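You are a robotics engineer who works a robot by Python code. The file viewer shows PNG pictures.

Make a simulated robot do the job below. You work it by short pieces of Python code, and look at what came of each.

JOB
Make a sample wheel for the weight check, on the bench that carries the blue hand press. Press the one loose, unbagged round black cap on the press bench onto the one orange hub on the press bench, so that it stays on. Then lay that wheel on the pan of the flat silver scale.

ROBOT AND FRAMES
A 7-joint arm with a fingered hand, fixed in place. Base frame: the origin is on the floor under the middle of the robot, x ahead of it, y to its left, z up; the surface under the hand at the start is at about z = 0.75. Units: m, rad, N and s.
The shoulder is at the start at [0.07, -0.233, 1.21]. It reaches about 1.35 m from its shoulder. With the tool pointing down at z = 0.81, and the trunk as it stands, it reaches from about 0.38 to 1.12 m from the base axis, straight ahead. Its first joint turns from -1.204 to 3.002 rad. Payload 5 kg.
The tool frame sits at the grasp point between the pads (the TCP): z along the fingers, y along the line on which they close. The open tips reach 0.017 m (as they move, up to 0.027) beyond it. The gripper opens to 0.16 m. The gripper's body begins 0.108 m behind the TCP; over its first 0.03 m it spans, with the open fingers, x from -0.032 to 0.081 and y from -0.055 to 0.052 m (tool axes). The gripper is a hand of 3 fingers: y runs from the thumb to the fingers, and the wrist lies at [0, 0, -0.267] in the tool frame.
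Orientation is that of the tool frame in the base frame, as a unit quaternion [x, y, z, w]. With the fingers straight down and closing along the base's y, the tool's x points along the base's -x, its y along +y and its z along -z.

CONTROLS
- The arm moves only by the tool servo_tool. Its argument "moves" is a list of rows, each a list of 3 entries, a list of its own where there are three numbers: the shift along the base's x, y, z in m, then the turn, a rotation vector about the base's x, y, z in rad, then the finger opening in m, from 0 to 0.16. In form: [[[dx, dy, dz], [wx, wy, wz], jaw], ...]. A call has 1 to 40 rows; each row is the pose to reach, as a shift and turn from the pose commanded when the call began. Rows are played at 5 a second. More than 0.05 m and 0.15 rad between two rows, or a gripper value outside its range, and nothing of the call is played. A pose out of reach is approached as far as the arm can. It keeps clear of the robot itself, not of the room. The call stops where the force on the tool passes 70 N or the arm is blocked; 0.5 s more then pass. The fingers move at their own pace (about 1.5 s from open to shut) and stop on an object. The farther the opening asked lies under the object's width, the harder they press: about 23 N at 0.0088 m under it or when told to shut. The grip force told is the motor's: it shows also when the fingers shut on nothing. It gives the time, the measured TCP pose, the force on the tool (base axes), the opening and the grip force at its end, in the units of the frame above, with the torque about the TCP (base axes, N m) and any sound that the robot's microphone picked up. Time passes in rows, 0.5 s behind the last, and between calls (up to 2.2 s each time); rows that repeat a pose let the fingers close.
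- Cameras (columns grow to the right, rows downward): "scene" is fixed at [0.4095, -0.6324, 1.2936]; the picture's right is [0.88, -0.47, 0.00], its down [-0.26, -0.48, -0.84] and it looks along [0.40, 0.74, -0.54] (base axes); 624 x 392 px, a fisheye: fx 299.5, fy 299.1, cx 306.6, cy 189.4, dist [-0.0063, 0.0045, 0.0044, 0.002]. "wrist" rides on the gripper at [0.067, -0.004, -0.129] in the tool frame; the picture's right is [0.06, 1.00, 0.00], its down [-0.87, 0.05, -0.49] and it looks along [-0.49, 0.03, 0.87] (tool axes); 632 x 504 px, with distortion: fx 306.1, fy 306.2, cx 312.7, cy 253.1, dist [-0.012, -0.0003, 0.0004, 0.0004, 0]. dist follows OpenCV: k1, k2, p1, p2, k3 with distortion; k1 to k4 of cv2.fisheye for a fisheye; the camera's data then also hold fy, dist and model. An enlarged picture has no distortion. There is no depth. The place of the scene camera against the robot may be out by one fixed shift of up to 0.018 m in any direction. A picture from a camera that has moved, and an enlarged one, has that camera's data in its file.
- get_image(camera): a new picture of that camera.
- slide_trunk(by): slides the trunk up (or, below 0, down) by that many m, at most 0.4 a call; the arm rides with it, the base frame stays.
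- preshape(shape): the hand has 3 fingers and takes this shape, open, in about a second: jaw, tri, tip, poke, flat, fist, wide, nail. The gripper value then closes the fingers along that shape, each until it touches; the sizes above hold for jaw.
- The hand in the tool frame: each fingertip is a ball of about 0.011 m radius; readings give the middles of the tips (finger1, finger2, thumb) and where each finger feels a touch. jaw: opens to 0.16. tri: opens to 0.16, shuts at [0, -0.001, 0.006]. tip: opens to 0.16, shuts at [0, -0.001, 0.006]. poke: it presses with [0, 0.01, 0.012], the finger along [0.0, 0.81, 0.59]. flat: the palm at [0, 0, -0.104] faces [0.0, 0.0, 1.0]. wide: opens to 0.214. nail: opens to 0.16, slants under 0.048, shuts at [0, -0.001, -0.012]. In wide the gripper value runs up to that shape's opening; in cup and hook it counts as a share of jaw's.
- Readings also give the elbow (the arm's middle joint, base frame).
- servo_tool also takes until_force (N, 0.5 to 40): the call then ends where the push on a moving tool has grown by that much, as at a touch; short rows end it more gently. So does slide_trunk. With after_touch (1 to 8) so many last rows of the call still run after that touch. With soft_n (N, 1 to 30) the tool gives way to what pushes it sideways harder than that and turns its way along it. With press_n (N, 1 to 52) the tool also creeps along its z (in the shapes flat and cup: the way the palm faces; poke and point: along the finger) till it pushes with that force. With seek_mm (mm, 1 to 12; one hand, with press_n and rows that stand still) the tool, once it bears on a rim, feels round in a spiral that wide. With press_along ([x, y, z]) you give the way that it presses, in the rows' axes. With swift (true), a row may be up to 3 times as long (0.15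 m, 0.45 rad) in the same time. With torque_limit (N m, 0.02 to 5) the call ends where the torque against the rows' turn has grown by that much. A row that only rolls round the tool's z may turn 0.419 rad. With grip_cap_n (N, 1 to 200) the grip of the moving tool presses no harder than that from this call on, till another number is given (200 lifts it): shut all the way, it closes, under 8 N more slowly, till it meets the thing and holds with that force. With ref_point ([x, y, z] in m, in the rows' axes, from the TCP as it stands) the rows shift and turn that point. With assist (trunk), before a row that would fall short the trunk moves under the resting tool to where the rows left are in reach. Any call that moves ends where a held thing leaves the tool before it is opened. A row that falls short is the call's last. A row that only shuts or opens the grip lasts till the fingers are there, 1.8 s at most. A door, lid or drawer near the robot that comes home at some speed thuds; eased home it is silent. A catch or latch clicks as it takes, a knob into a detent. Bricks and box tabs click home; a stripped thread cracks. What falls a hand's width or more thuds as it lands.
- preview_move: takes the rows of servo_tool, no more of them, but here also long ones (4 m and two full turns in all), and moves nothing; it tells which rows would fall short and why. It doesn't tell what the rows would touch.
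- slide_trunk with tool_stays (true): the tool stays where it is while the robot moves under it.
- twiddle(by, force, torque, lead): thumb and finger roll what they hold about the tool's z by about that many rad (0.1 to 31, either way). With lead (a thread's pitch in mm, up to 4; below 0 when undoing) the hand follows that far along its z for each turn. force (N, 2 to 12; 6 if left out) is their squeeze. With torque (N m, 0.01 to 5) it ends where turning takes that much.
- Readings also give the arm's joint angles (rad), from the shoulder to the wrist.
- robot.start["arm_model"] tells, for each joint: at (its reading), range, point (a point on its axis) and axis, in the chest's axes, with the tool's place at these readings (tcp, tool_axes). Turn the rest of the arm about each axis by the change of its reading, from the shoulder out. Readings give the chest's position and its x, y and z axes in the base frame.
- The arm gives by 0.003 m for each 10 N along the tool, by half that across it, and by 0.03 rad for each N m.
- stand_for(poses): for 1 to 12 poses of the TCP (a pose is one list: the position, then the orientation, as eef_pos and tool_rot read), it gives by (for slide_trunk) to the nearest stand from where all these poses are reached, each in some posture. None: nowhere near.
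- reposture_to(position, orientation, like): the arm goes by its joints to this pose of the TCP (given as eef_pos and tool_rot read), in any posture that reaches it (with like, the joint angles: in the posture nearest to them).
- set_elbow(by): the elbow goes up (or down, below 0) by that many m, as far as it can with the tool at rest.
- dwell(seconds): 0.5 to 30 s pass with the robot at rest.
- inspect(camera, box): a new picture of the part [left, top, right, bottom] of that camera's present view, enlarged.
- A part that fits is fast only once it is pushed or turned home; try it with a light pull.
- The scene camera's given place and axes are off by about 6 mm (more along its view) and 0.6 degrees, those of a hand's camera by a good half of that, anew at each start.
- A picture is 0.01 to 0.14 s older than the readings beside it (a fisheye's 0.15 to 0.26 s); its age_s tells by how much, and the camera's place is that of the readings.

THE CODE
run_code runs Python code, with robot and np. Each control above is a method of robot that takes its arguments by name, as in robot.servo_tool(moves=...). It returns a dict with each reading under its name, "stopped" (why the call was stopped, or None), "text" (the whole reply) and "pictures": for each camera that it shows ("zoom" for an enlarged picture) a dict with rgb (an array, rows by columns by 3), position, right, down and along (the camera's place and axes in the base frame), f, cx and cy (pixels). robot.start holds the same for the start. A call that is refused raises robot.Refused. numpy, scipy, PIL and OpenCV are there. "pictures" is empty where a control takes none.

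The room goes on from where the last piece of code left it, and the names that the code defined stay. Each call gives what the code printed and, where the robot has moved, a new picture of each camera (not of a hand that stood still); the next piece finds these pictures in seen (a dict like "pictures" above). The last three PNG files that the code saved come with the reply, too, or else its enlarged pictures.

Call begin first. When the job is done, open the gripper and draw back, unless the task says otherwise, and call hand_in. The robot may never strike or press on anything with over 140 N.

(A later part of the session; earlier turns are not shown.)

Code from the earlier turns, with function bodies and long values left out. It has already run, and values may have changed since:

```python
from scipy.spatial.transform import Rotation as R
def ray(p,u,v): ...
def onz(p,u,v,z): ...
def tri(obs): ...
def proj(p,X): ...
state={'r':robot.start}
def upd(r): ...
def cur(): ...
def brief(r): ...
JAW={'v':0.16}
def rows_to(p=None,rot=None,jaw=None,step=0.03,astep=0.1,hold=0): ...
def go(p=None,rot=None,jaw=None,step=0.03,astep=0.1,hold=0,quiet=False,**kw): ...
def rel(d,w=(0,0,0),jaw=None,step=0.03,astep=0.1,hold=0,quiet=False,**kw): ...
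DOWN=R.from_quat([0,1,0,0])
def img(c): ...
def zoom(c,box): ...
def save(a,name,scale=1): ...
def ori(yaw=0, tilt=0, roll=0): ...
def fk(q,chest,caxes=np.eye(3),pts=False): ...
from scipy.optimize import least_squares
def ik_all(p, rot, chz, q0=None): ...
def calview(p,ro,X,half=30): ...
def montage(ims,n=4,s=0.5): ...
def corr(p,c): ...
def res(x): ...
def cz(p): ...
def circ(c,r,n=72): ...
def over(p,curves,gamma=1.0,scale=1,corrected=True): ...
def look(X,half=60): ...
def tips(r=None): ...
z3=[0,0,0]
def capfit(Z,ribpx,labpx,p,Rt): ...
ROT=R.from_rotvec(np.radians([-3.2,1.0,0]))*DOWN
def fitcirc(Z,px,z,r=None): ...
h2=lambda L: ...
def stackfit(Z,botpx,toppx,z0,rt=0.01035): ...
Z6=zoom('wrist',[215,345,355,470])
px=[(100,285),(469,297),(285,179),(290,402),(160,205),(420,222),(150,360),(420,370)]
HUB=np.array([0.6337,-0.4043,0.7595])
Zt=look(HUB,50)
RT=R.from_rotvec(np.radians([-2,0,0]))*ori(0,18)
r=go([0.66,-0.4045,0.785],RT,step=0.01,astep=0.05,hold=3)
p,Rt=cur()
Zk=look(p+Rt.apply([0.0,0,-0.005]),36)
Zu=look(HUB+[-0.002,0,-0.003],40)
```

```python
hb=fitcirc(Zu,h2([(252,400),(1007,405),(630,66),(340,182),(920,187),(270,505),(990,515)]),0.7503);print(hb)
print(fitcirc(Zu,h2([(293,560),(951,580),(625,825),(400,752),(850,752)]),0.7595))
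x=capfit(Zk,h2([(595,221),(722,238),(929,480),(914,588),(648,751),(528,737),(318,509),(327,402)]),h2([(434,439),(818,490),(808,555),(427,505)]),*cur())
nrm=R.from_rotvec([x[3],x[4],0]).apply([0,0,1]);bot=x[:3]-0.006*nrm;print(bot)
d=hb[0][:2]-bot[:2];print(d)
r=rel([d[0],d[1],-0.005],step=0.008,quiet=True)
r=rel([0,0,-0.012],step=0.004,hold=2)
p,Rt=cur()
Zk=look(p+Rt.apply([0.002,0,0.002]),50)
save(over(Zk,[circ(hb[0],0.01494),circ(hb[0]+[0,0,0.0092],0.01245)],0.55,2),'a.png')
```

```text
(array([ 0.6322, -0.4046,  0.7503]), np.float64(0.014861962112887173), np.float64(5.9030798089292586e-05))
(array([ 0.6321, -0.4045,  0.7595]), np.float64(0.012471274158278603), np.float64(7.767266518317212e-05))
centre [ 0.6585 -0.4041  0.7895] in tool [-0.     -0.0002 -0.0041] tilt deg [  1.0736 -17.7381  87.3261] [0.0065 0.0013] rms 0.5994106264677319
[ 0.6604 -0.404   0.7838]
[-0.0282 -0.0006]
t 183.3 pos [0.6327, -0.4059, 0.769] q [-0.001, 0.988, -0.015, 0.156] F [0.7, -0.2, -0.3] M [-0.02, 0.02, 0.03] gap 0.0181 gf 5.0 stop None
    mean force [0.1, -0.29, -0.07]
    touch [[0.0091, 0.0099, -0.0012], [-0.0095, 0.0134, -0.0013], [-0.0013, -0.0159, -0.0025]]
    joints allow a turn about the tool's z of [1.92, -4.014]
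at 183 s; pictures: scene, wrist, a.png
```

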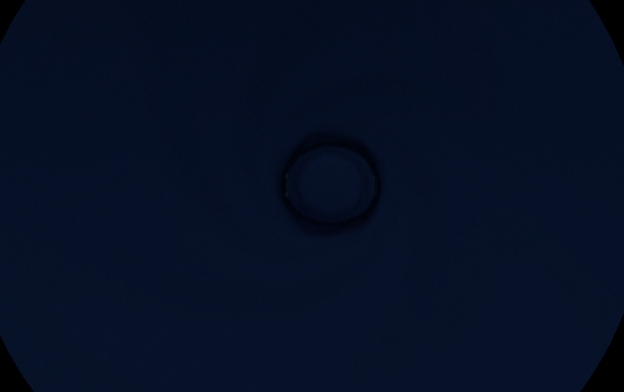

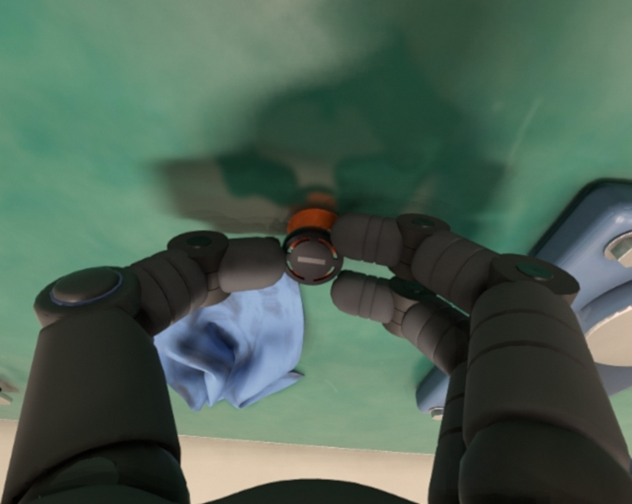

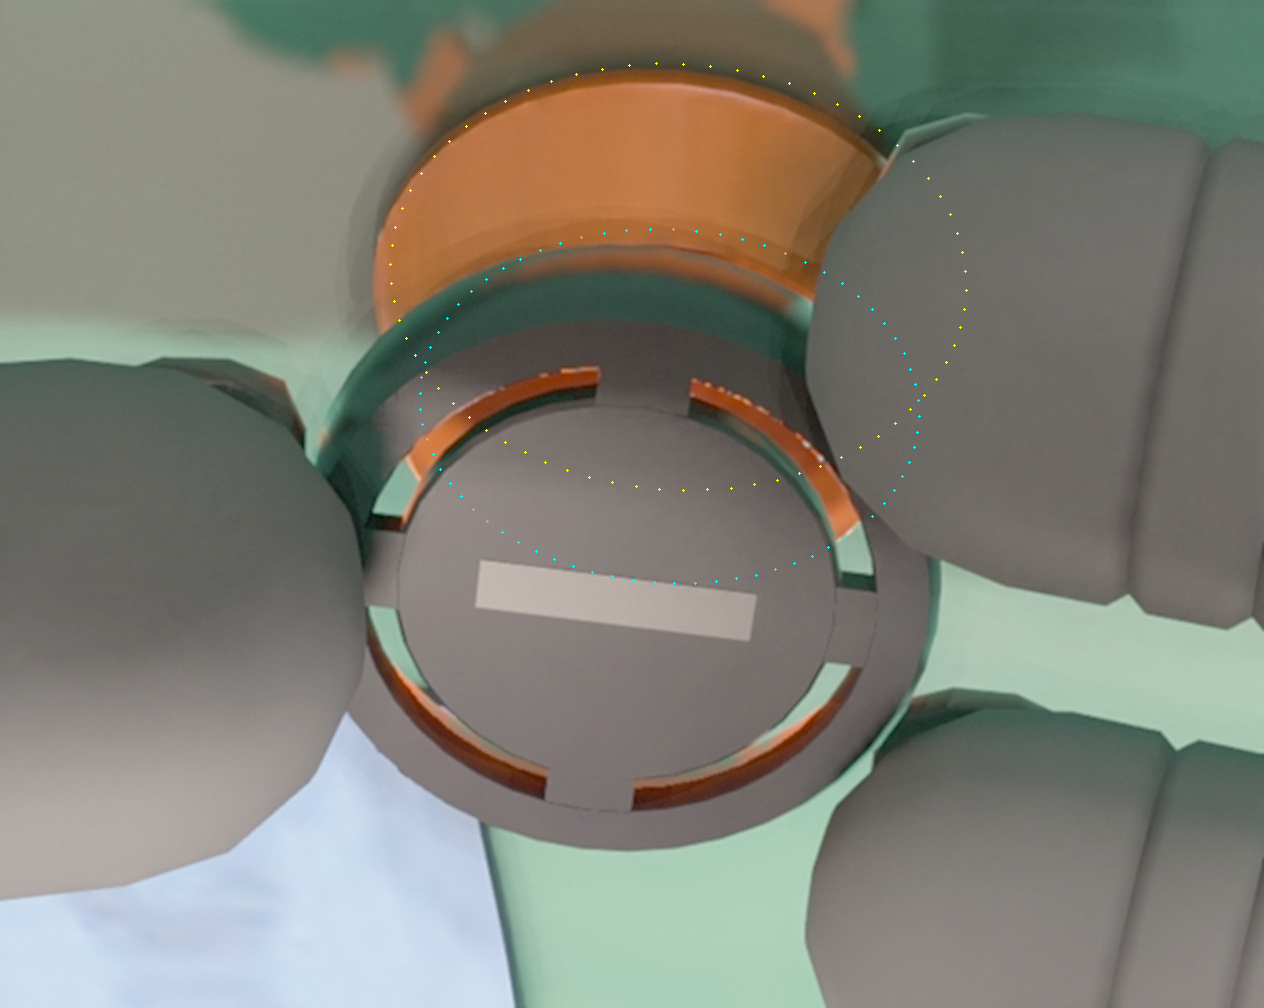

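```python
def camframe(Z):
    P=cz(Z);return P['position'],np.stack([P['right'],P['down'],P['along']],1)
x=capfit(Zk,h2([(597,404),(689,416),(835,586),(824,663),(634,781),(547,771),(396,608),(403,531)]),h2([(480,561),(757,594),(750,641),(475,607)]),*cur())
nrm=R.from_rotvec([x[3],x[4],0]).apply([0,0,1]);bot=x[:3]-0.006*nrm
hb=fitcirc(Zk,h2([(373,275),(655,72),(440,143),(520,97),(790,98),(880,158),(392,200)]),0.7503,0.0149);print(hb,bot)
o,Rc=camframe(Zk);botc=Rc.T@(bot-o)
d=hb[0][:2]-bot[:2];print(d)
r=rel([d[0],d[1],0],hold=1,quiet=True)
r=rel([0,0,-0.012],step=0.001,until_force=1.2)
p,Rt=cur()
Zk=look(p+Rt.apply([0.002,0,0.002]),50)
o,Rc=camframe(Zk);print('cap bottom centre',o+Rc@botc)
save(over(Zk,[circ(hb[0],0.01494),circ(hb[0]+[0,0,0.0092],0.01245)],0.55,2),'a.png')
```

```text
centre [ 0.6312 -0.4065  0.7728] in tool [ 0.0003 -0.0007 -0.0041] tilt deg [  0.0184 -16.9112  86.8044] [0.0065 0.0013] rms 0.636514966245913
(array([ 0.6328, -0.4055,  0.7503]), np.float64(0.012), np.float64(7.185073464335479e-05)) [ 0.6329 -0.4065  0.7671]
[-0.0001  0.001 ]
t 186.3 pos [0.6319, -0.4037, 0.7606] q [0.0, 0.987, -0.016, 0.158] F [-0.2, -0.1, -0.4] M [-0.02, 0.0, 0.02] gap 0.0181 gf 5.3 stop stopped in row 9: the force on the tool changed by as much as was asked; the commanded pose now lies on the row's line, as far along as the tool got
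    touch [[0.0093, 0.01, -0.0016], [-0.0086, 0.0129, -0.0012], [-0.0004, -0.0166, -0.0032]]
    joints allow a turn about the tool's z of [1.92, -4.014]
    stopped in row 9 the force on the tool changed by as much as was asked; the commanded pose now lies on the row's line, as far along as the tool got
cap bottom centre [ 0.6315 -0.4041  0.7604]
at 186 s; pictures: scene, wrist, a.png
```

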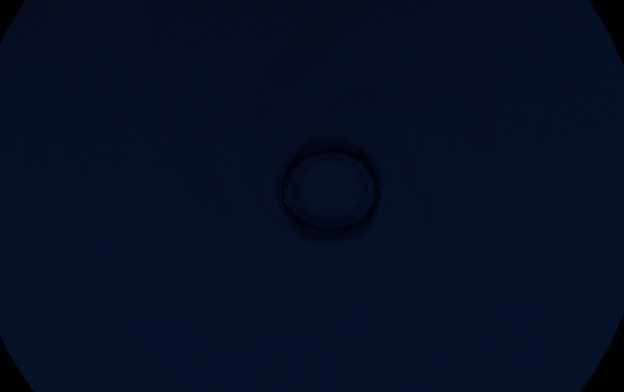

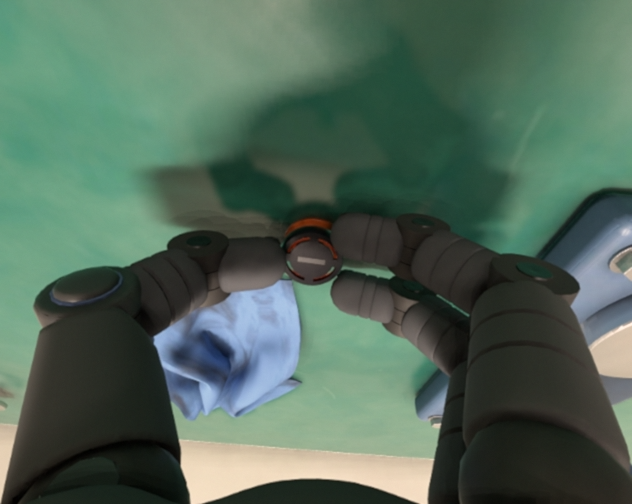

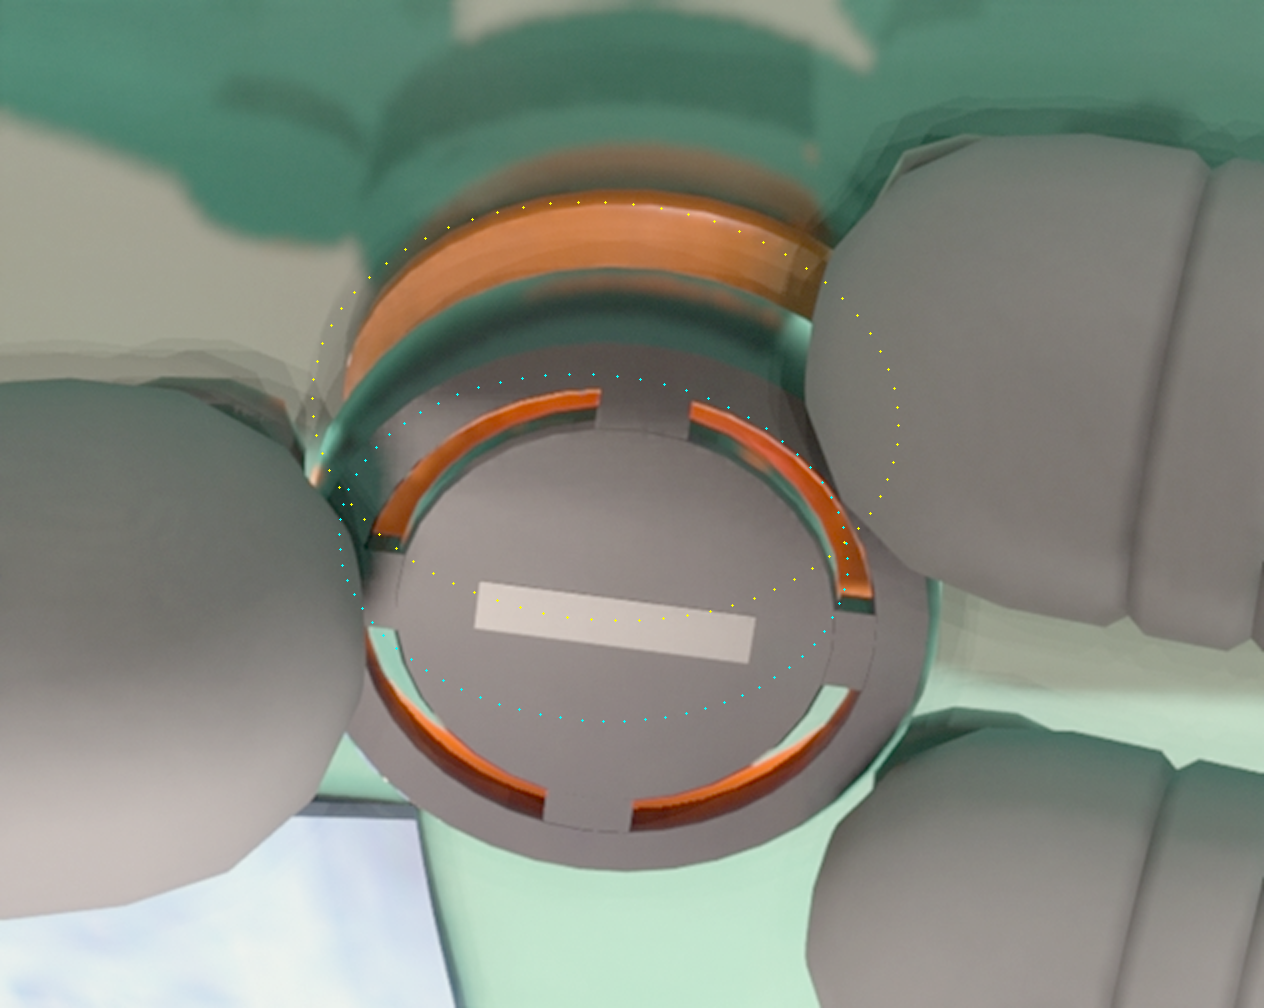

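```python
rows=[[z3,z3,j] for j in (0.016,0.020,0.024,0.028,0.032,0.036,0.04)]
r=upd(robot.servo_tool(moves=rows));JAW['v']=0.04;brief(r)
r=rel([0,0,0.015],step=0.005,hold=1,quiet=True)
Zk=look(hb[0]+[0,0,0.008],44)
save(over(Zk,[circ(hb[0],0.01494),circ(hb[0]+[0,0,0.0137],0.01035)],0.55,2),'a.png')
```

```text
t 189.1 pos [0.632, -0.4037, 0.7606] q [0.0, 0.987, -0.016, 0.158] F [0.8, 0.2, 0.5] M [0.01, 0.0, 0.05] gap 0.0377 gf 0.1 stop None
    mean force [-0.02, -0.08, 0.05]
    joints allow a turn about the tool's z of [1.92, -4.014]
at 190 s; pictures: scene, wrist, a.png
```

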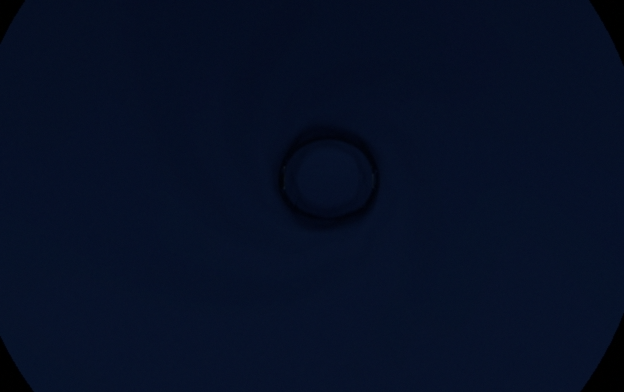

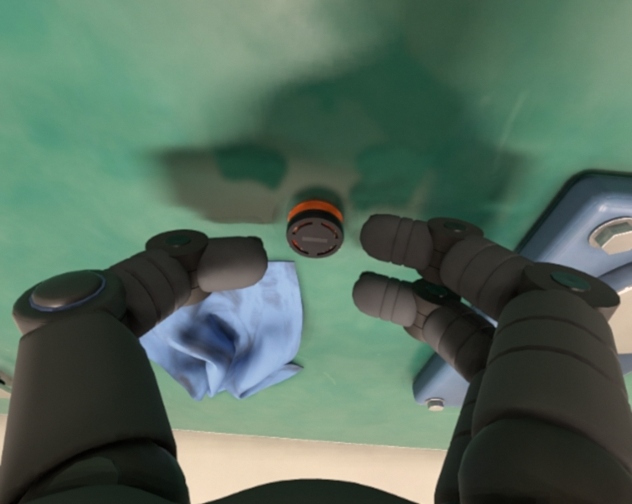

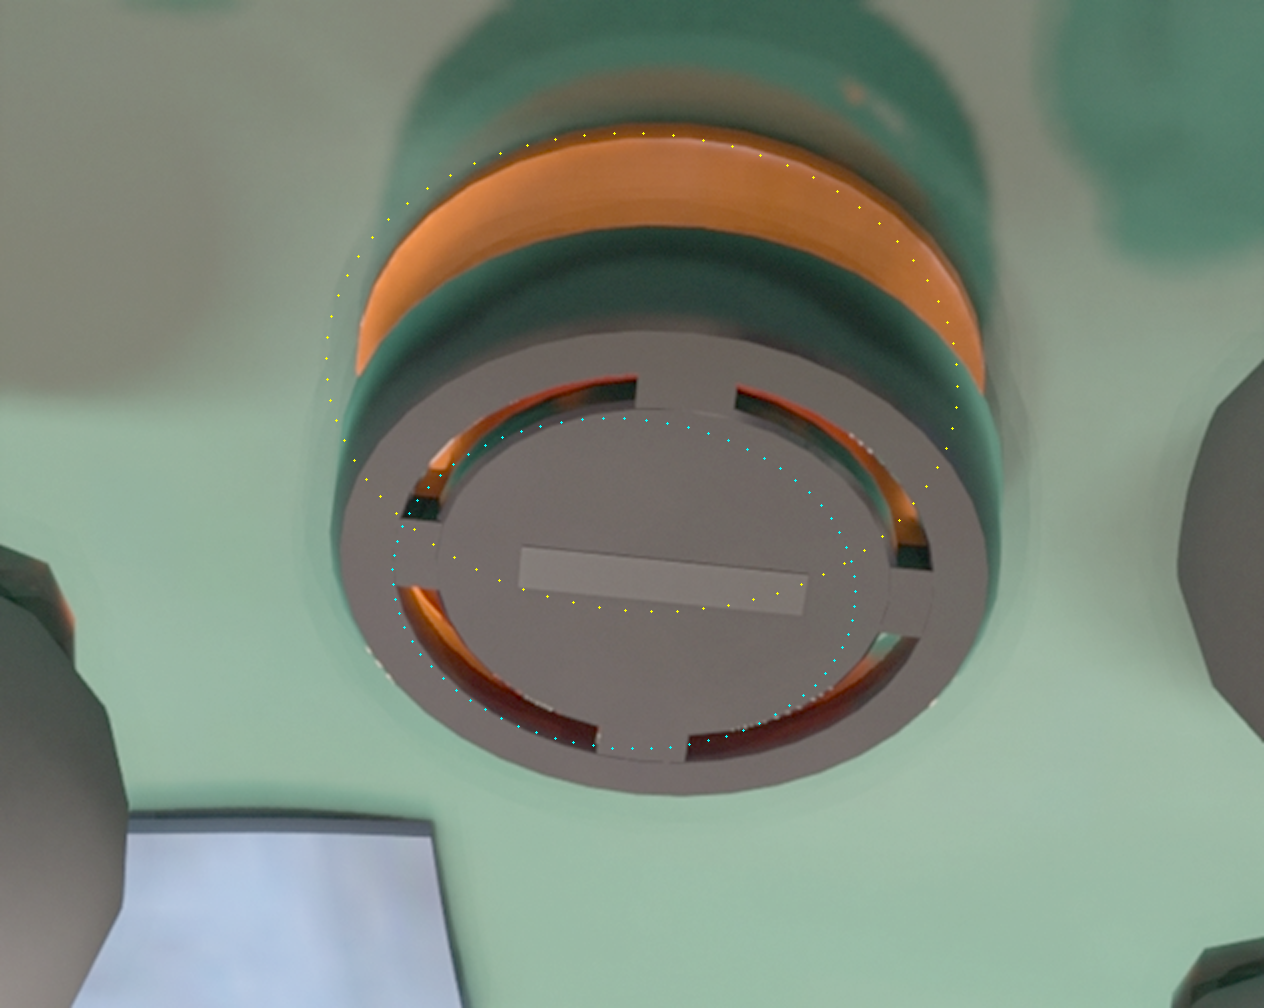

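```python
def orange_edge(Z,z,r=0.0149,guess=None,show=None,amax=75):
    # fit the hub's base rim (side toward the camera) from the orange mask
    im=Z['rgb'].astype(float);m=(im[...,0]-im[...,1])/(im[...,0]+im[...,1]+8)
    P=cz(Z);c=np.array(guess[:2],float)
    from scipy.ndimage import map_coordinates,gaussian_filter
    m=gaussian_filter(m,0.8)
    for it in range(3):
        a0=np.arctan2(*(P['position'][:2]-c)[::-1]);pts=[];px=[]
        for a in a0+np.radians(np.linspace(-amax,amax,31)):
            rr=np.linspace(r+0.004,r-0.003,71);X=np.stack([c[0]+rr*np.cos(a),c[1]+rr*np.sin(a),0*rr+z],1);uv=proj(P,X)
            v=map_coordinates(m,[uv[:,1],uv[:,0]],order=1,cval=0)
            if v.max()<0.2: continue
            k=np.argmax(v>0.75*v.max())
            if k>0: pts.append(X[k,:2]);px.append(uv[k])
        pts=np.array(pts)
        s=least_squares(lambda x:np.linalg.norm(pts-x,axis=1)-r,c,loss='cauchy',f_scale=0.0002,x_scale=0.01);c=s.x
    print('hub base',c,'n',len(pts),'inl',(np.abs(s.fun)<0.0003).sum())
    return np.r_[c,z]
HB=orange_edge(Zk,0.7503,guess=hb[0])
r=rel([0,0,0.04],quiet=True)
r=upd(robot.preshape(shape='jaw'))
def tcp_for(pt,rot,tip): return np.array(pt)-rot.apply(tip)
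RP=ori(90,25)
r=go([0.60,-0.45,0.83],RP,jaw=0.06,hold=2,grip_cap_n=200,quiet=True)
r=rel([0,0,0],hold=3,quiet=True)
th=np.array(r['fingertips'][2]);print(r['fingertips'])
r=go(tcp_for([HB[0],HB[1]-0.036,0.785],RP,th),RP,step=0.01,hold=1);print(tips())
Zk=look(HB+[0,-0.012,0.008],70)
save(over(Zk,[circ(HB,0.01494),circ(HB+[0,0,0.0137],0.01035),tips()],0.55,1),'a.png')
```

```text
hub base [ 0.6324 -0.4039] n 31 inl 25
[[0.0147, 0.0398, 0.0062], [-0.0149, 0.04, 0.0063], [-0.0001, -0.0426, 0.0048]]
t 198.0 pos [0.5893, -0.4434, 0.7903] q [0.691, -0.69, -0.151, -0.151] F [-0.9, 0.0, 0.3] M [-0.03, 0.0, -0.03] gap 0.0598 gf 0.0 stop None
    joints allow a turn about the tool's z of [3.84, -2.269]
[[ 0.5495 -0.4542  0.7785]
 [ 0.5493 -0.4273  0.7908]
 [ 0.6319 -0.4412  0.786 ]]
at 198 s; pictures: scene, wrist, a.png
```

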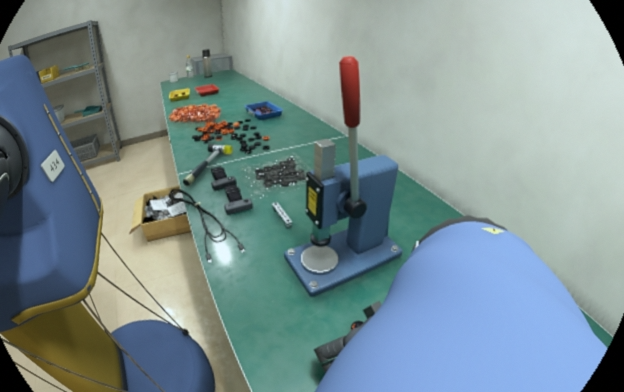

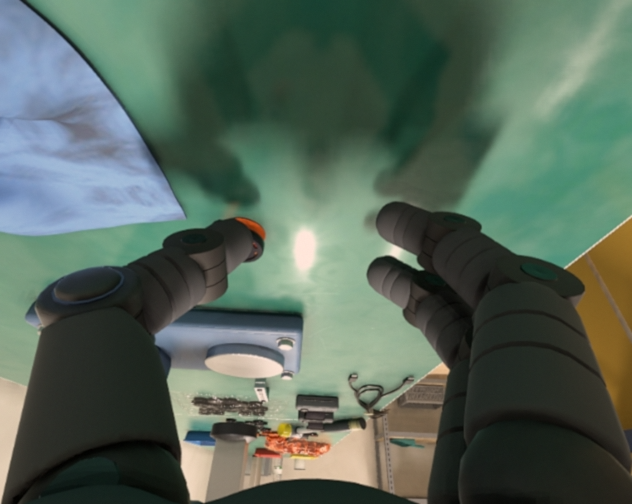

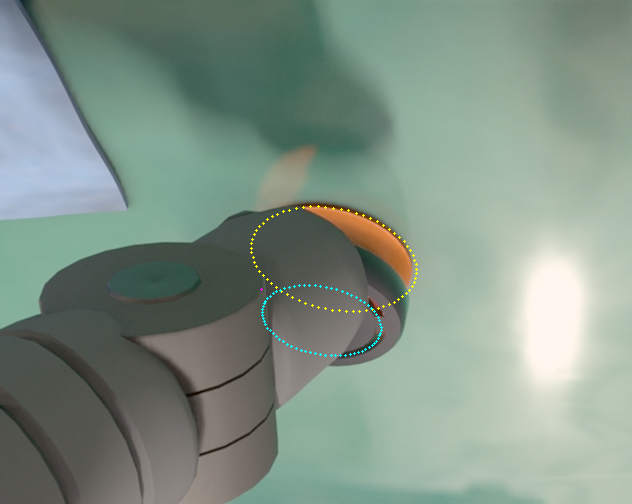

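```python
RP=ori(90,25,8)
print(RP.apply(np.array(r['fingertips'])))
```

```text
[[-0.0403 -0.0131 -0.0068]
 [-0.0405  0.0138  0.0057]
 [ 0.0415  0.0046 -0.0096]]
at 198 s; pictures: none, as the robot has not moved
```

```python
RP=ori(90,25,7)
r=go(tcp_for([HB[0],HB[1]-0.036,0.768],RP,th),RP,step=0.006,astep=0.04,hold=1,quiet=True)
r=rel([0,0,-0.012],step=0.002,until_force=1.5);print(tips())
r=rel([0,0,0.0015],hold=1,quiet=True);print(tips()[2])
r=rel([0,0.03,0],step=0.002,hold=1);print(tips()[2])
tend=tips()[2]
r=rel([0,-0.01,0.0],step=0.005,quiet=True)
r=rel([0.04,0,0.03],step=0.01,hold=1,quiet=True) if False else rel([0,0,0.035],step=0.01,hold=1,quiet=True)
r=rel([0.04,0,0],step=0.01,hold=2,quiet=True)
G=HB+[0,0.02,0]
Zk=look(G+[0,0,0.008],44)
save(over(Zk,[circ(G,0.01494),circ(G+[0,0,0.0137],0.01035)],0.55,1),'a.png')
HB2=orange_edge(Zk,0.7503,guess=G);print(HB2-tend)
```

```text
t 200.5 pos [0.5906, -0.4438, 0.7754] q [0.697, -0.681, -0.195, -0.11] F [-0.8, -0.2, 0.3] M [-0.03, 0.02, 0.02] gap 0.0598 gf 0.0 stop stopped in row 4: the force on the tool changed by as much as was asked; the commanded pose now lies on the row's line, as far along as the tool got
    joints allow a turn about the tool's z of [3.84, -2.269]
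    stopped in row 4 the force on the tool changed by as much as was asked; the commanded pose now lies on the row's line, as far along as the tool got
[[ 0.5503 -0.4564  0.7681]
 [ 0.5502 -0.4296  0.7805]
 [ 0.6323 -0.4397  0.7663]]
[ 0.633  -0.4392  0.7676]
t 204.4 pos [0.5896, -0.4128, 0.7769] q [0.698, -0.68, -0.197, -0.11] F [0.6, 0.8, -0.7] M [-0.01, 0.0, 0.02] gap 0.0598 gf 0.1 stop None
    joints allow a turn about the tool's z of [3.84, -2.443]
[ 0.6313 -0.4085  0.7678]
hub base [ 0.6321 -0.382 ] n 31 inl 31
[ 0.0008  0.0265 -0.0175]
at 208 s; pictures: scene, wrist, a.png
```

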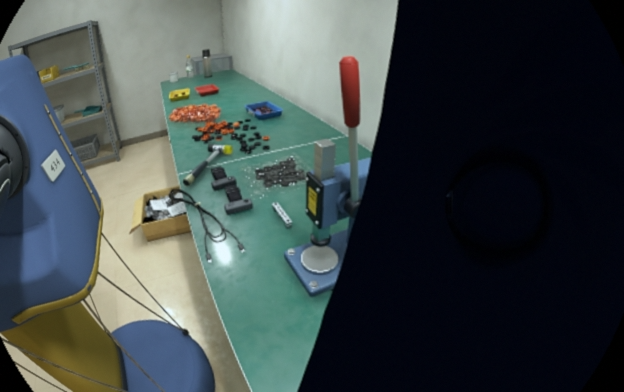

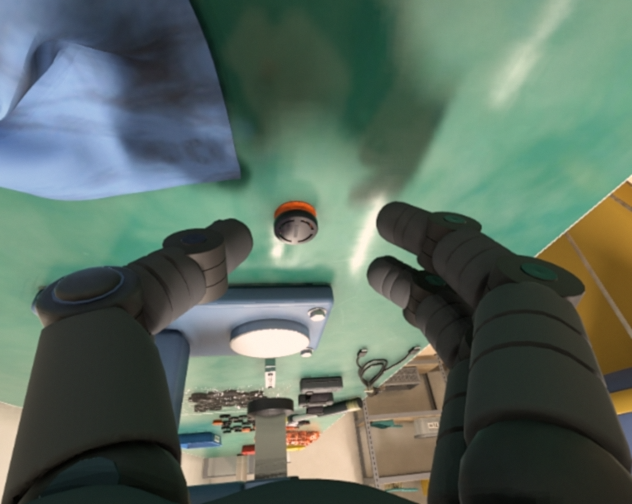

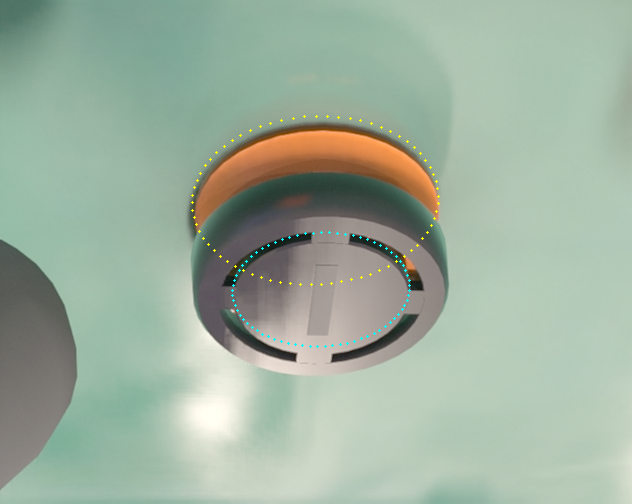

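```python
r=go([0.62,-0.45,0.84],ori(45,5),quiet=True)
r=go([0.62,-0.45,0.84],ori(0,0),quiet=True)
r=upd(robot.preshape(shape='nail'))
r=rel([0,0,0],jaw=0.041,hold=6,quiet=True)
RG2=R.from_rotvec(np.radians([-2,0,0]))*DOWN
r=go([0.633,-0.382,0.785],RG2,hold=2,step=0.012,quiet=True)
Zk=look(HB2+[0,0,0.008],50)
HB=orange_edge(Zk,0.7503,guess=HB2)
save(over(Zk,[circ(HB,0.01494),circ(HB+[0,0,0.0137],0.01035)],0.55,1),'a.png')
p,_=cur();tgt=np.array([HB[0]+0.001,HB[1]+0.0003,0.7578]);print(p,tgt)
r=rel(tgt-p,step=0.005,hold=1,quiet=True)
r=rel([0,0,0],jaw=0.0,hold=6,grip_cap_n=5);print(r['fingertips'])
r=rel([0,0,0.024],step=0.006,hold=2)
```

```text
hub base [ 0.6309 -0.3821] n 28 inl 28
[ 0.6321 -0.3833  0.786 ] [ 0.6319 -0.3818  0.7578]
t 222.8 pos [0.6333, -0.3803, 0.757] q [0.001, 1.0, -0.016, -0.002] F [-0.1, -0.4, 1.8] M [-0.01, -0.04, 0.01] gap 0.0192 gf 5.3 stop None
    mean force [-0.08, -0.1, 0.7]
    touch [[0.0091, 0.0122, -0.0014], [-0.0093, 0.0133, -0.0013], [-0.0001, -0.0154, -0.0062]]
    joints allow a turn about the tool's z of [1.92, -4.189]
[[0.0138, 0.0176, -0.0112], [-0.0146, 0.0194, -0.0123], [-0.0003, -0.0245, -0.0124]]
t 224.1 pos [0.6329, -0.3802, 0.7813] q [0.001, 1.0, -0.016, -0.002] F [0.0, -0.7, 0.1] M [0.0, 0.0, 0.03] gap 0.0184 gf 5.2 stop None
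    mean force [-0.26, -0.14, 0.41]
    touch [[0.0088, 0.0115, -0.0012], [-0.0088, 0.0129, -0.0012], [-0.0008, -0.0163, -0.0032]]
    joints allow a turn about the tool's z of [1.92, -4.189]
at 224 s; pictures: scene, wrist, a.png
```

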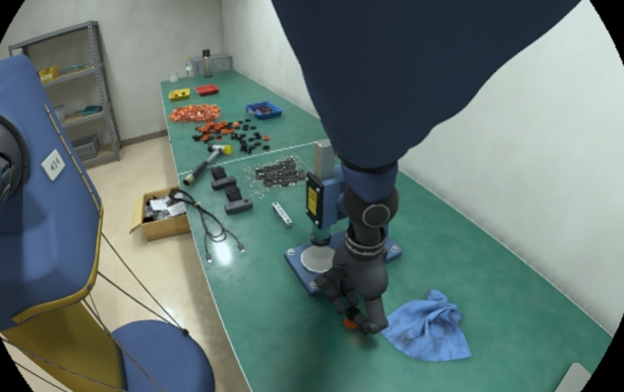

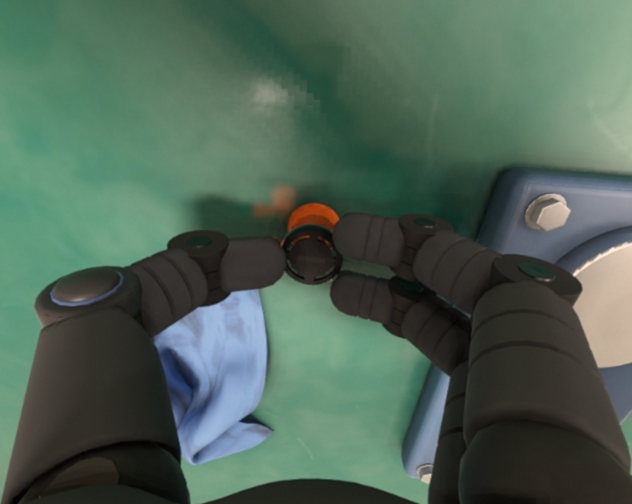

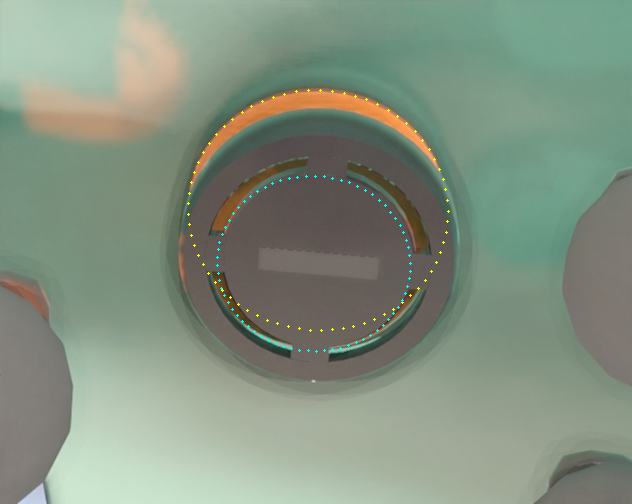

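```python
r=go([0.58,-0.46,0.785],RG2,step=0.015,quiet=True)
r=go([0.58,-0.46,0.756],RG2,step=0.008,quiet=True)
r=rel([0,0,-0.012],step=0.001,until_force=1.5)
def release(js=(0.016,0.020,0.024,0.028,0.032,0.036,0.04,0.04)):
    r=upd(robot.servo_tool(moves=[[z3,z3,j] for j in js]));JAW['v']=js[-1];return r
r=release()
r=rel([0,0,0.03],step=0.008,hold=1,quiet=True)
Zk=look([0.58,-0.46,0.755],50);save(over(Zk,[circ([0.58,-0.46,0.756],0.01035)],0.55),'b.png')
r=go([0.633,-0.382,0.78],DOWN,step=0.012,hold=2,quiet=True)
Zk=look(HB+[0,0,0.005],50)
HB=orange_edge(Zk,0.7503,guess=HB)
save(over(Zk,[circ(HB,0.01494),circ(HB+[0,0,0.0092],0.01245)],0.8,1),'a.png');brief(r)
```

```text
t 229.2 pos [0.5813, -0.4609, 0.7528] q [0.001, 1.0, -0.018, 0.0] F [0.7, 0.4, 0.6] M [0.01, 0.0, 0.0] gap 0.0184 gf 4.4 stop stopped in row 7: the force on the tool changed by as much as was asked; the commanded pose now lies on the row's line, as far along as the tool got
    touch [[0.0088, 0.0114, -0.0007], [-0.0089, 0.0121, -0.001], [-0.0009, -0.0162, -0.003]]
    joints allow a turn about the tool's z of [2.094, -4.014]
    stopped in row 7 the force on the tool changed by as much as was asked; the commanded pose now lies on the row's line, as far along as the tool got
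hub base [ 0.632  -0.3809] n 31 inl 31
t 235.4 pos [0.6315, -0.3816, 0.7807] q [-0.002, 1.0, 0.0, 0.001] F [0.1, 0.8, 0.5] M [0.0, -0.01, 0.02] gap 0.0378 gf 0.1 stop None
    mean force [0.27, 0.76, 0.14]
    joints allow a turn about the tool's z of [1.92, -4.014]
at 235 s; pictures: scene, wrist, b.png, a.png
```

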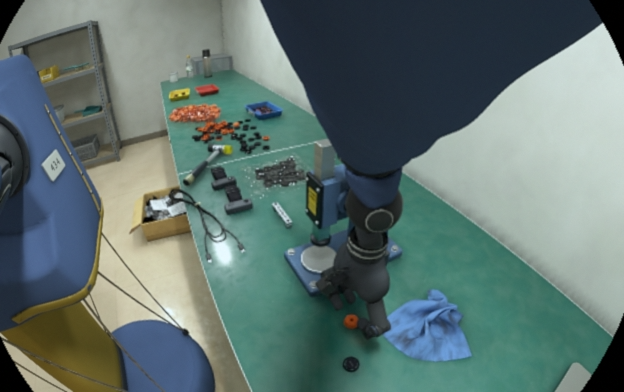

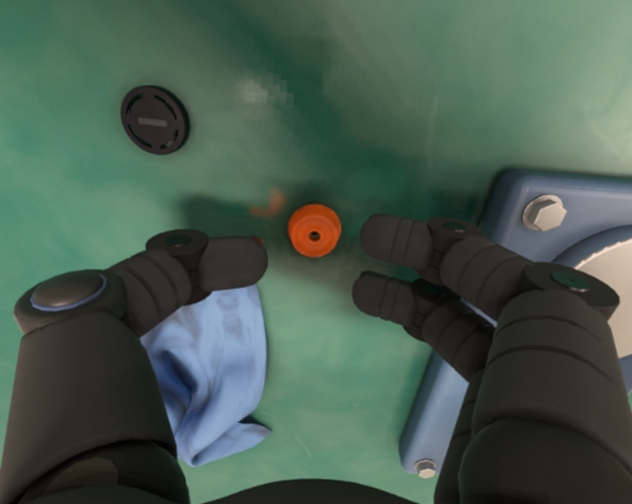

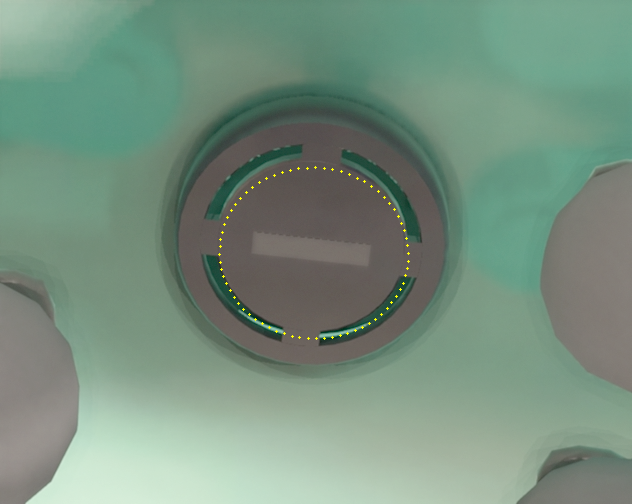

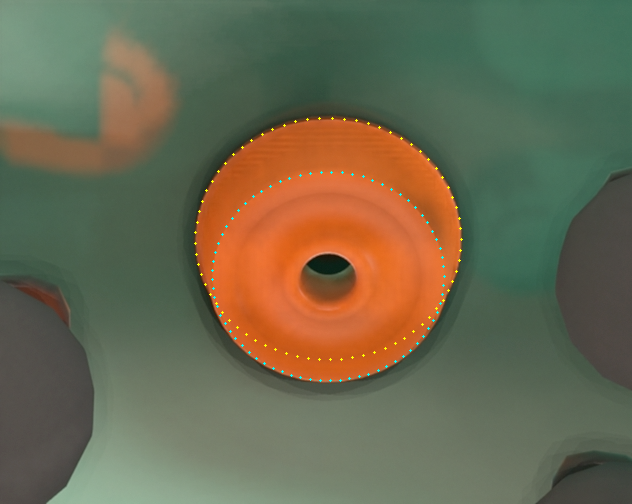

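```python
RH=ori(0,5,1)
r=go([HB[0]+0.0005,HB[1]+0.0,0.758],RH,step=0.006,hold=1,quiet=True)
r=rel([0,0,-0.012],step=0.002,until_force=1.5)
r=upd(robot.servo_tool(moves=[[z3,z3,0.0]]*7,press_n=2,grip_cap_n=5));brief(r);JAW['v']=0.0
zg=r['eef_pos'][2]
r=rel([0,0,0.024],step=0.006,hold=2);print(r['fingertips'])
p,Rt=cur()
Zk=look(p+Rt.apply([0.0,0,-0.003]),40)
save(over(Zk,[tips()],0.8,2),'a.png')
Zs=zoom('scene',[320,280,385,345]);save(255*(Zs['rgb']/255.)**0.7,'b.png')
```

```text
t 238.2 pos [0.6321, -0.3811, 0.7507] q [0.001, 0.999, 0.01, 0.044] F [-0.5, 0.3, 0.4] M [-0.02, -0.02, 0.03] gap 0.0392 gf 0.1 stop stopped in row 5: the force on the tool changed by as much as was asked; the commanded pose now lies on the row's line, as far along as the tool got
    joints allow a turn about the tool's z of [1.92, -4.189]
    stopped in row 5 the force on the tool changed by as much as was asked; the commanded pose now lies on the row's line, as far along as the tool got
t 241.4 pos [0.6334, -0.3817, 0.7506] q [0.001, 0.999, 0.01, 0.044] F [0.2, 0.5, 2.0] M [0.04, -0.02, -0.02] gap 0.0162 gf 4.9 stop None
    mean force [0.27, 0.31, 2.13]
    touch [[0.0087, 0.0119, -0.0022], [-0.0082, 0.0094, -0.0016], [0.0033, -0.0144, -0.0054]]
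    joints allow a turn about the tool's z of [1.92, -4.189]
t 242.7 pos [0.6335, -0.3809, 0.7741] q [0.001, 0.999, 0.01, 0.044] F [0.5, -0.1, 0.4] M [0.0, -0.03, 0.01] gap 0.0159 gf 4.9 stop None
    mean force [0.25, -0.2, -0.1]
    touch [[0.009, 0.0124, -0.0014], [-0.0083, 0.0082, -0.0012], [0.0033, -0.014, -0.0045]]
    joints allow a turn about the tool's z of [1.92, -4.189]
[[0.0143, 0.0189, -0.0105], [-0.0155, 0.0159, -0.0108], [0.0003, -0.0221, -0.014]]
at 243 s; pictures: scene, wrist, a.png, b.png
```

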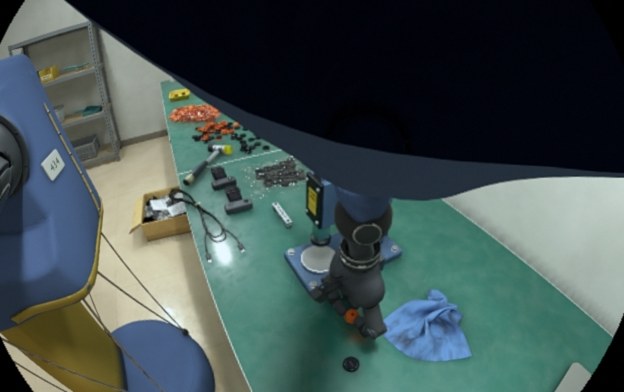

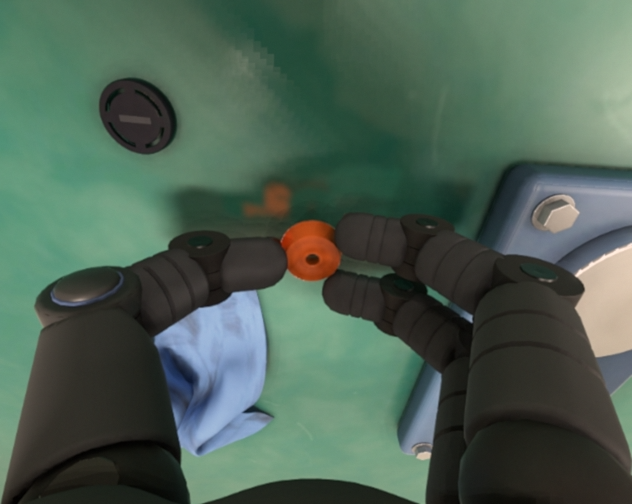

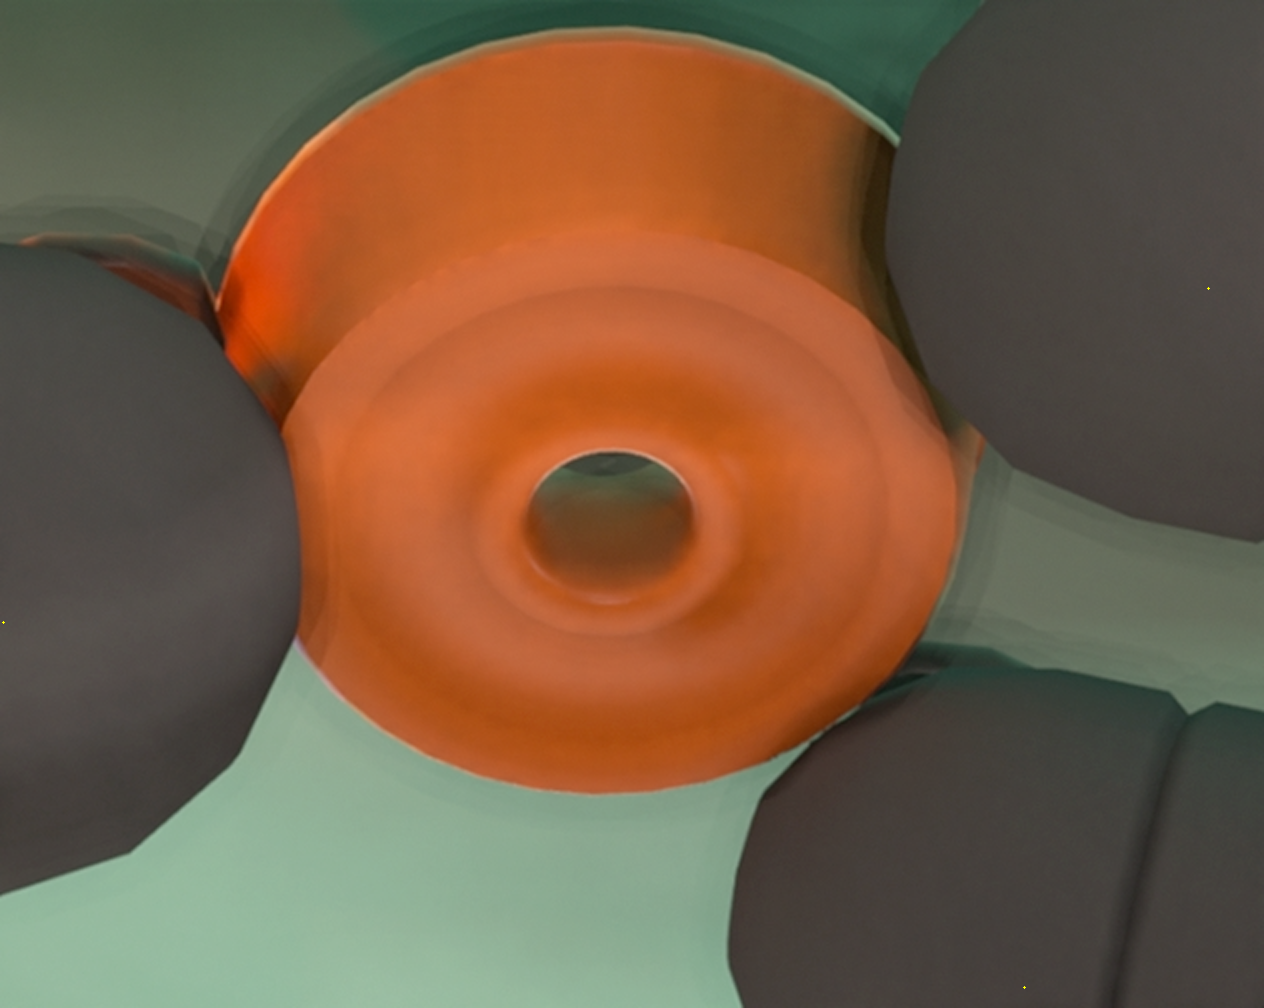

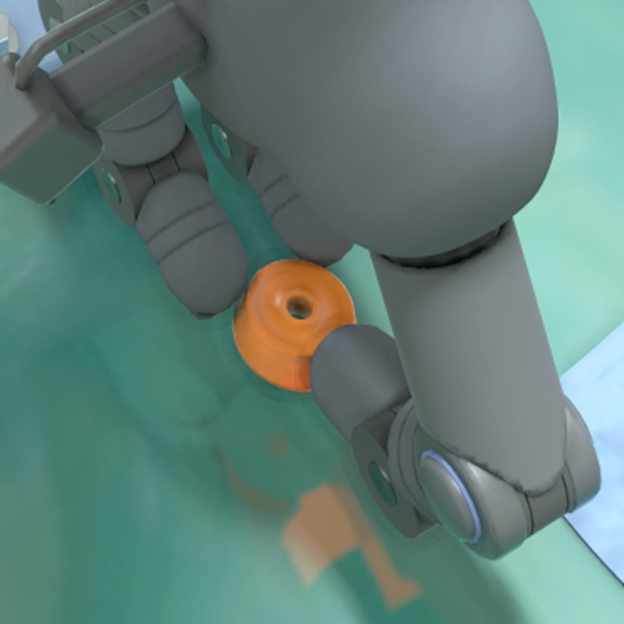

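```python
def hubfit(Z,botpx,toppx,p0):
    P=cz(Z)
    def f(x):
        n=R.from_rotvec([x[3],x[4],0]).apply([0,0,1]);out=[]
        for px,c,rad in ((botpx,x[:3],0.0149),(toppx,x[:3]+0.0092*n,0.01245)):
            for u,v in px:
                o,d=ray(P,u,v);X=o+d*((c-o)@n)/(d@n);out.append(np.linalg.norm(X-c)-rad)
        return np.array(out)*1000
    s=least_squares(f,np.r_[p0,0,0],x_scale=0.01);p,Rt=cur()
    print('base',s.x[:3],'tool',Rt.inv().apply(s.x[:3]-p),'tilt',np.degrees(s.x[3:]),s.fun.std());return s.x
x=hubfit(Zk,h2([(620,30),(420,70),(300,148),(232,258),(770,57),(895,143)]),h2([(288,425),(300,640),(420,752),(600,794),(780,757),(920,638),(954,510),(920,375),(400,290)]),cur()[0])
p,Rt=cur();hub_t=Rt.inv().apply(x[:3]-p);hub_n=Rt.inv().apply(R.from_rotvec([x[3],x[4],0]).apply([0,0,1]))
o,Rc=camframe(Zk);hub_c=Rc.T@(x[:3]-o)
def path_rows(wps,jaw=None,step=0.02,astep=0.07):
    p0,r0=cur();pa,ra=p0,r0;rows=[];j=JAW['v'] if jaw is None else jaw
    for p,ro in wps:
        p=np.array(p,float);w=(ro*ra.inv()).as_rotvec()
        n=max(1,int(np.ceil(max(np.linalg.norm(p-pa)/step,np.linalg.norm(w)/astep))))
        for i in range(1,n+1):
            rows.append([list(map(float,pa+(p-pa)*i/n-p0)),list(map(float,(R.from_rotvec(w*i/n)*ra*r0.inv()).as_rotvec())),float(j)])
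        pa,ra=p,ro
    return rows
RA=ori(5,20,0)
wps=[([0.60,-0.38,0.81],ori(5,12)),([0.59,-0.30,0.81],ori(5,16)),([0.595,-0.222,0.81],RA),([0.625,-0.222,0.80],RA),([0.625,-0.222,0.785],RA)]
rows=path_rows(wps);print(len(rows),robot.preview_move(moves=rows)['text'])
print(state['r']['joint angles'],state['r']['chest position'])
```

```text
base [ 0.6295 -0.3823  0.7743] tool [ 0.004  -0.0014 -0.0006] tilt [-2.0065 -0.1495] 0.12585803109788657
15 every row is in reach
fingertips at the last pose, as now bent (base frame): [[0.605, -0.205, 0.791], [0.634, -0.205, 0.801], [0.622, -0.245, 0.798]]
[-0.864, 2.255, 0.522, 2.159, -0.908, 0.042, 1.084] [0.0041, -0.0049, 1.1573]
at 243 s; pictures: scene, wrist
```

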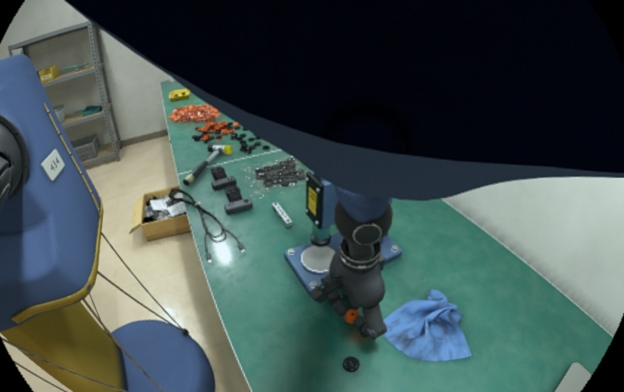

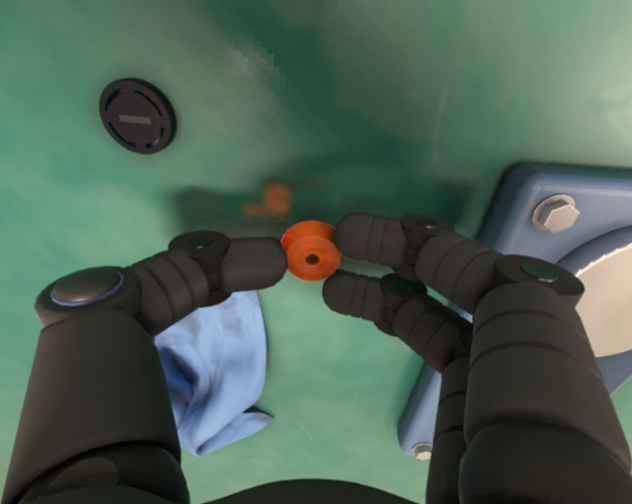

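```python
def path(wps,jaw=None,step=0.02,astep=0.07,hold=1,**kw):
    if jaw is not None: JAW['v']=jaw
    rows=path_rows(wps,None,step,astep);rows+= [rows[-1]]*hold
    pv=robot.preview_move(moves=rows)['text']
    if not pv.startswith('every'): print('NOT MOVED',pv);return None
    r=upd(robot.servo_tool(moves=rows,**kw));brief(r);return r
A=np.array([0.650,-0.221,0.785])
RA=ori(0,22,2)
r=path([([0.60,-0.38,0.81],ori(3,12)),([0.59,-0.30,0.81],ori(3,16)),([0.60,-0.220,0.808],ori(0,20,2))],step=0.012,until_force=6)
print(r['joint angles'],r['elbow'])
W=img('wrist')
Zk=look(A+[-0.01,0,0],90)
save(over(Zk,[circ(A,0.040),circ(A+[0,0,0.0555],0.021)],0.8,1),'a.png')
Zs=zoom('scene',[250,170,390,310]);save(255*(Zs['rgb']/255.)**0.7,'b.png')
```

```text
t 251.6 pos [0.6, -0.2204, 0.8088] q [-0.004, 0.985, 0.017, 0.174] F [-0.4, -0.3, -0.3] M [0.02, 0.0, 0.01] gap 0.0158 gf 5.2 stop None
    touch [[0.0092, 0.012, -0.0015], [-0.0085, 0.0086, -0.0022], [0.0032, -0.0141, -0.0048]]
    joints allow a turn about the tool's z of [1.396, -4.363]
[-0.906, 2.48, 0.665, 2.431, -0.859, -0.325, 1.525] [0.4485, -0.5594, 1.418]
at 252 s; pictures: scene, wrist, a.png, b.png
```

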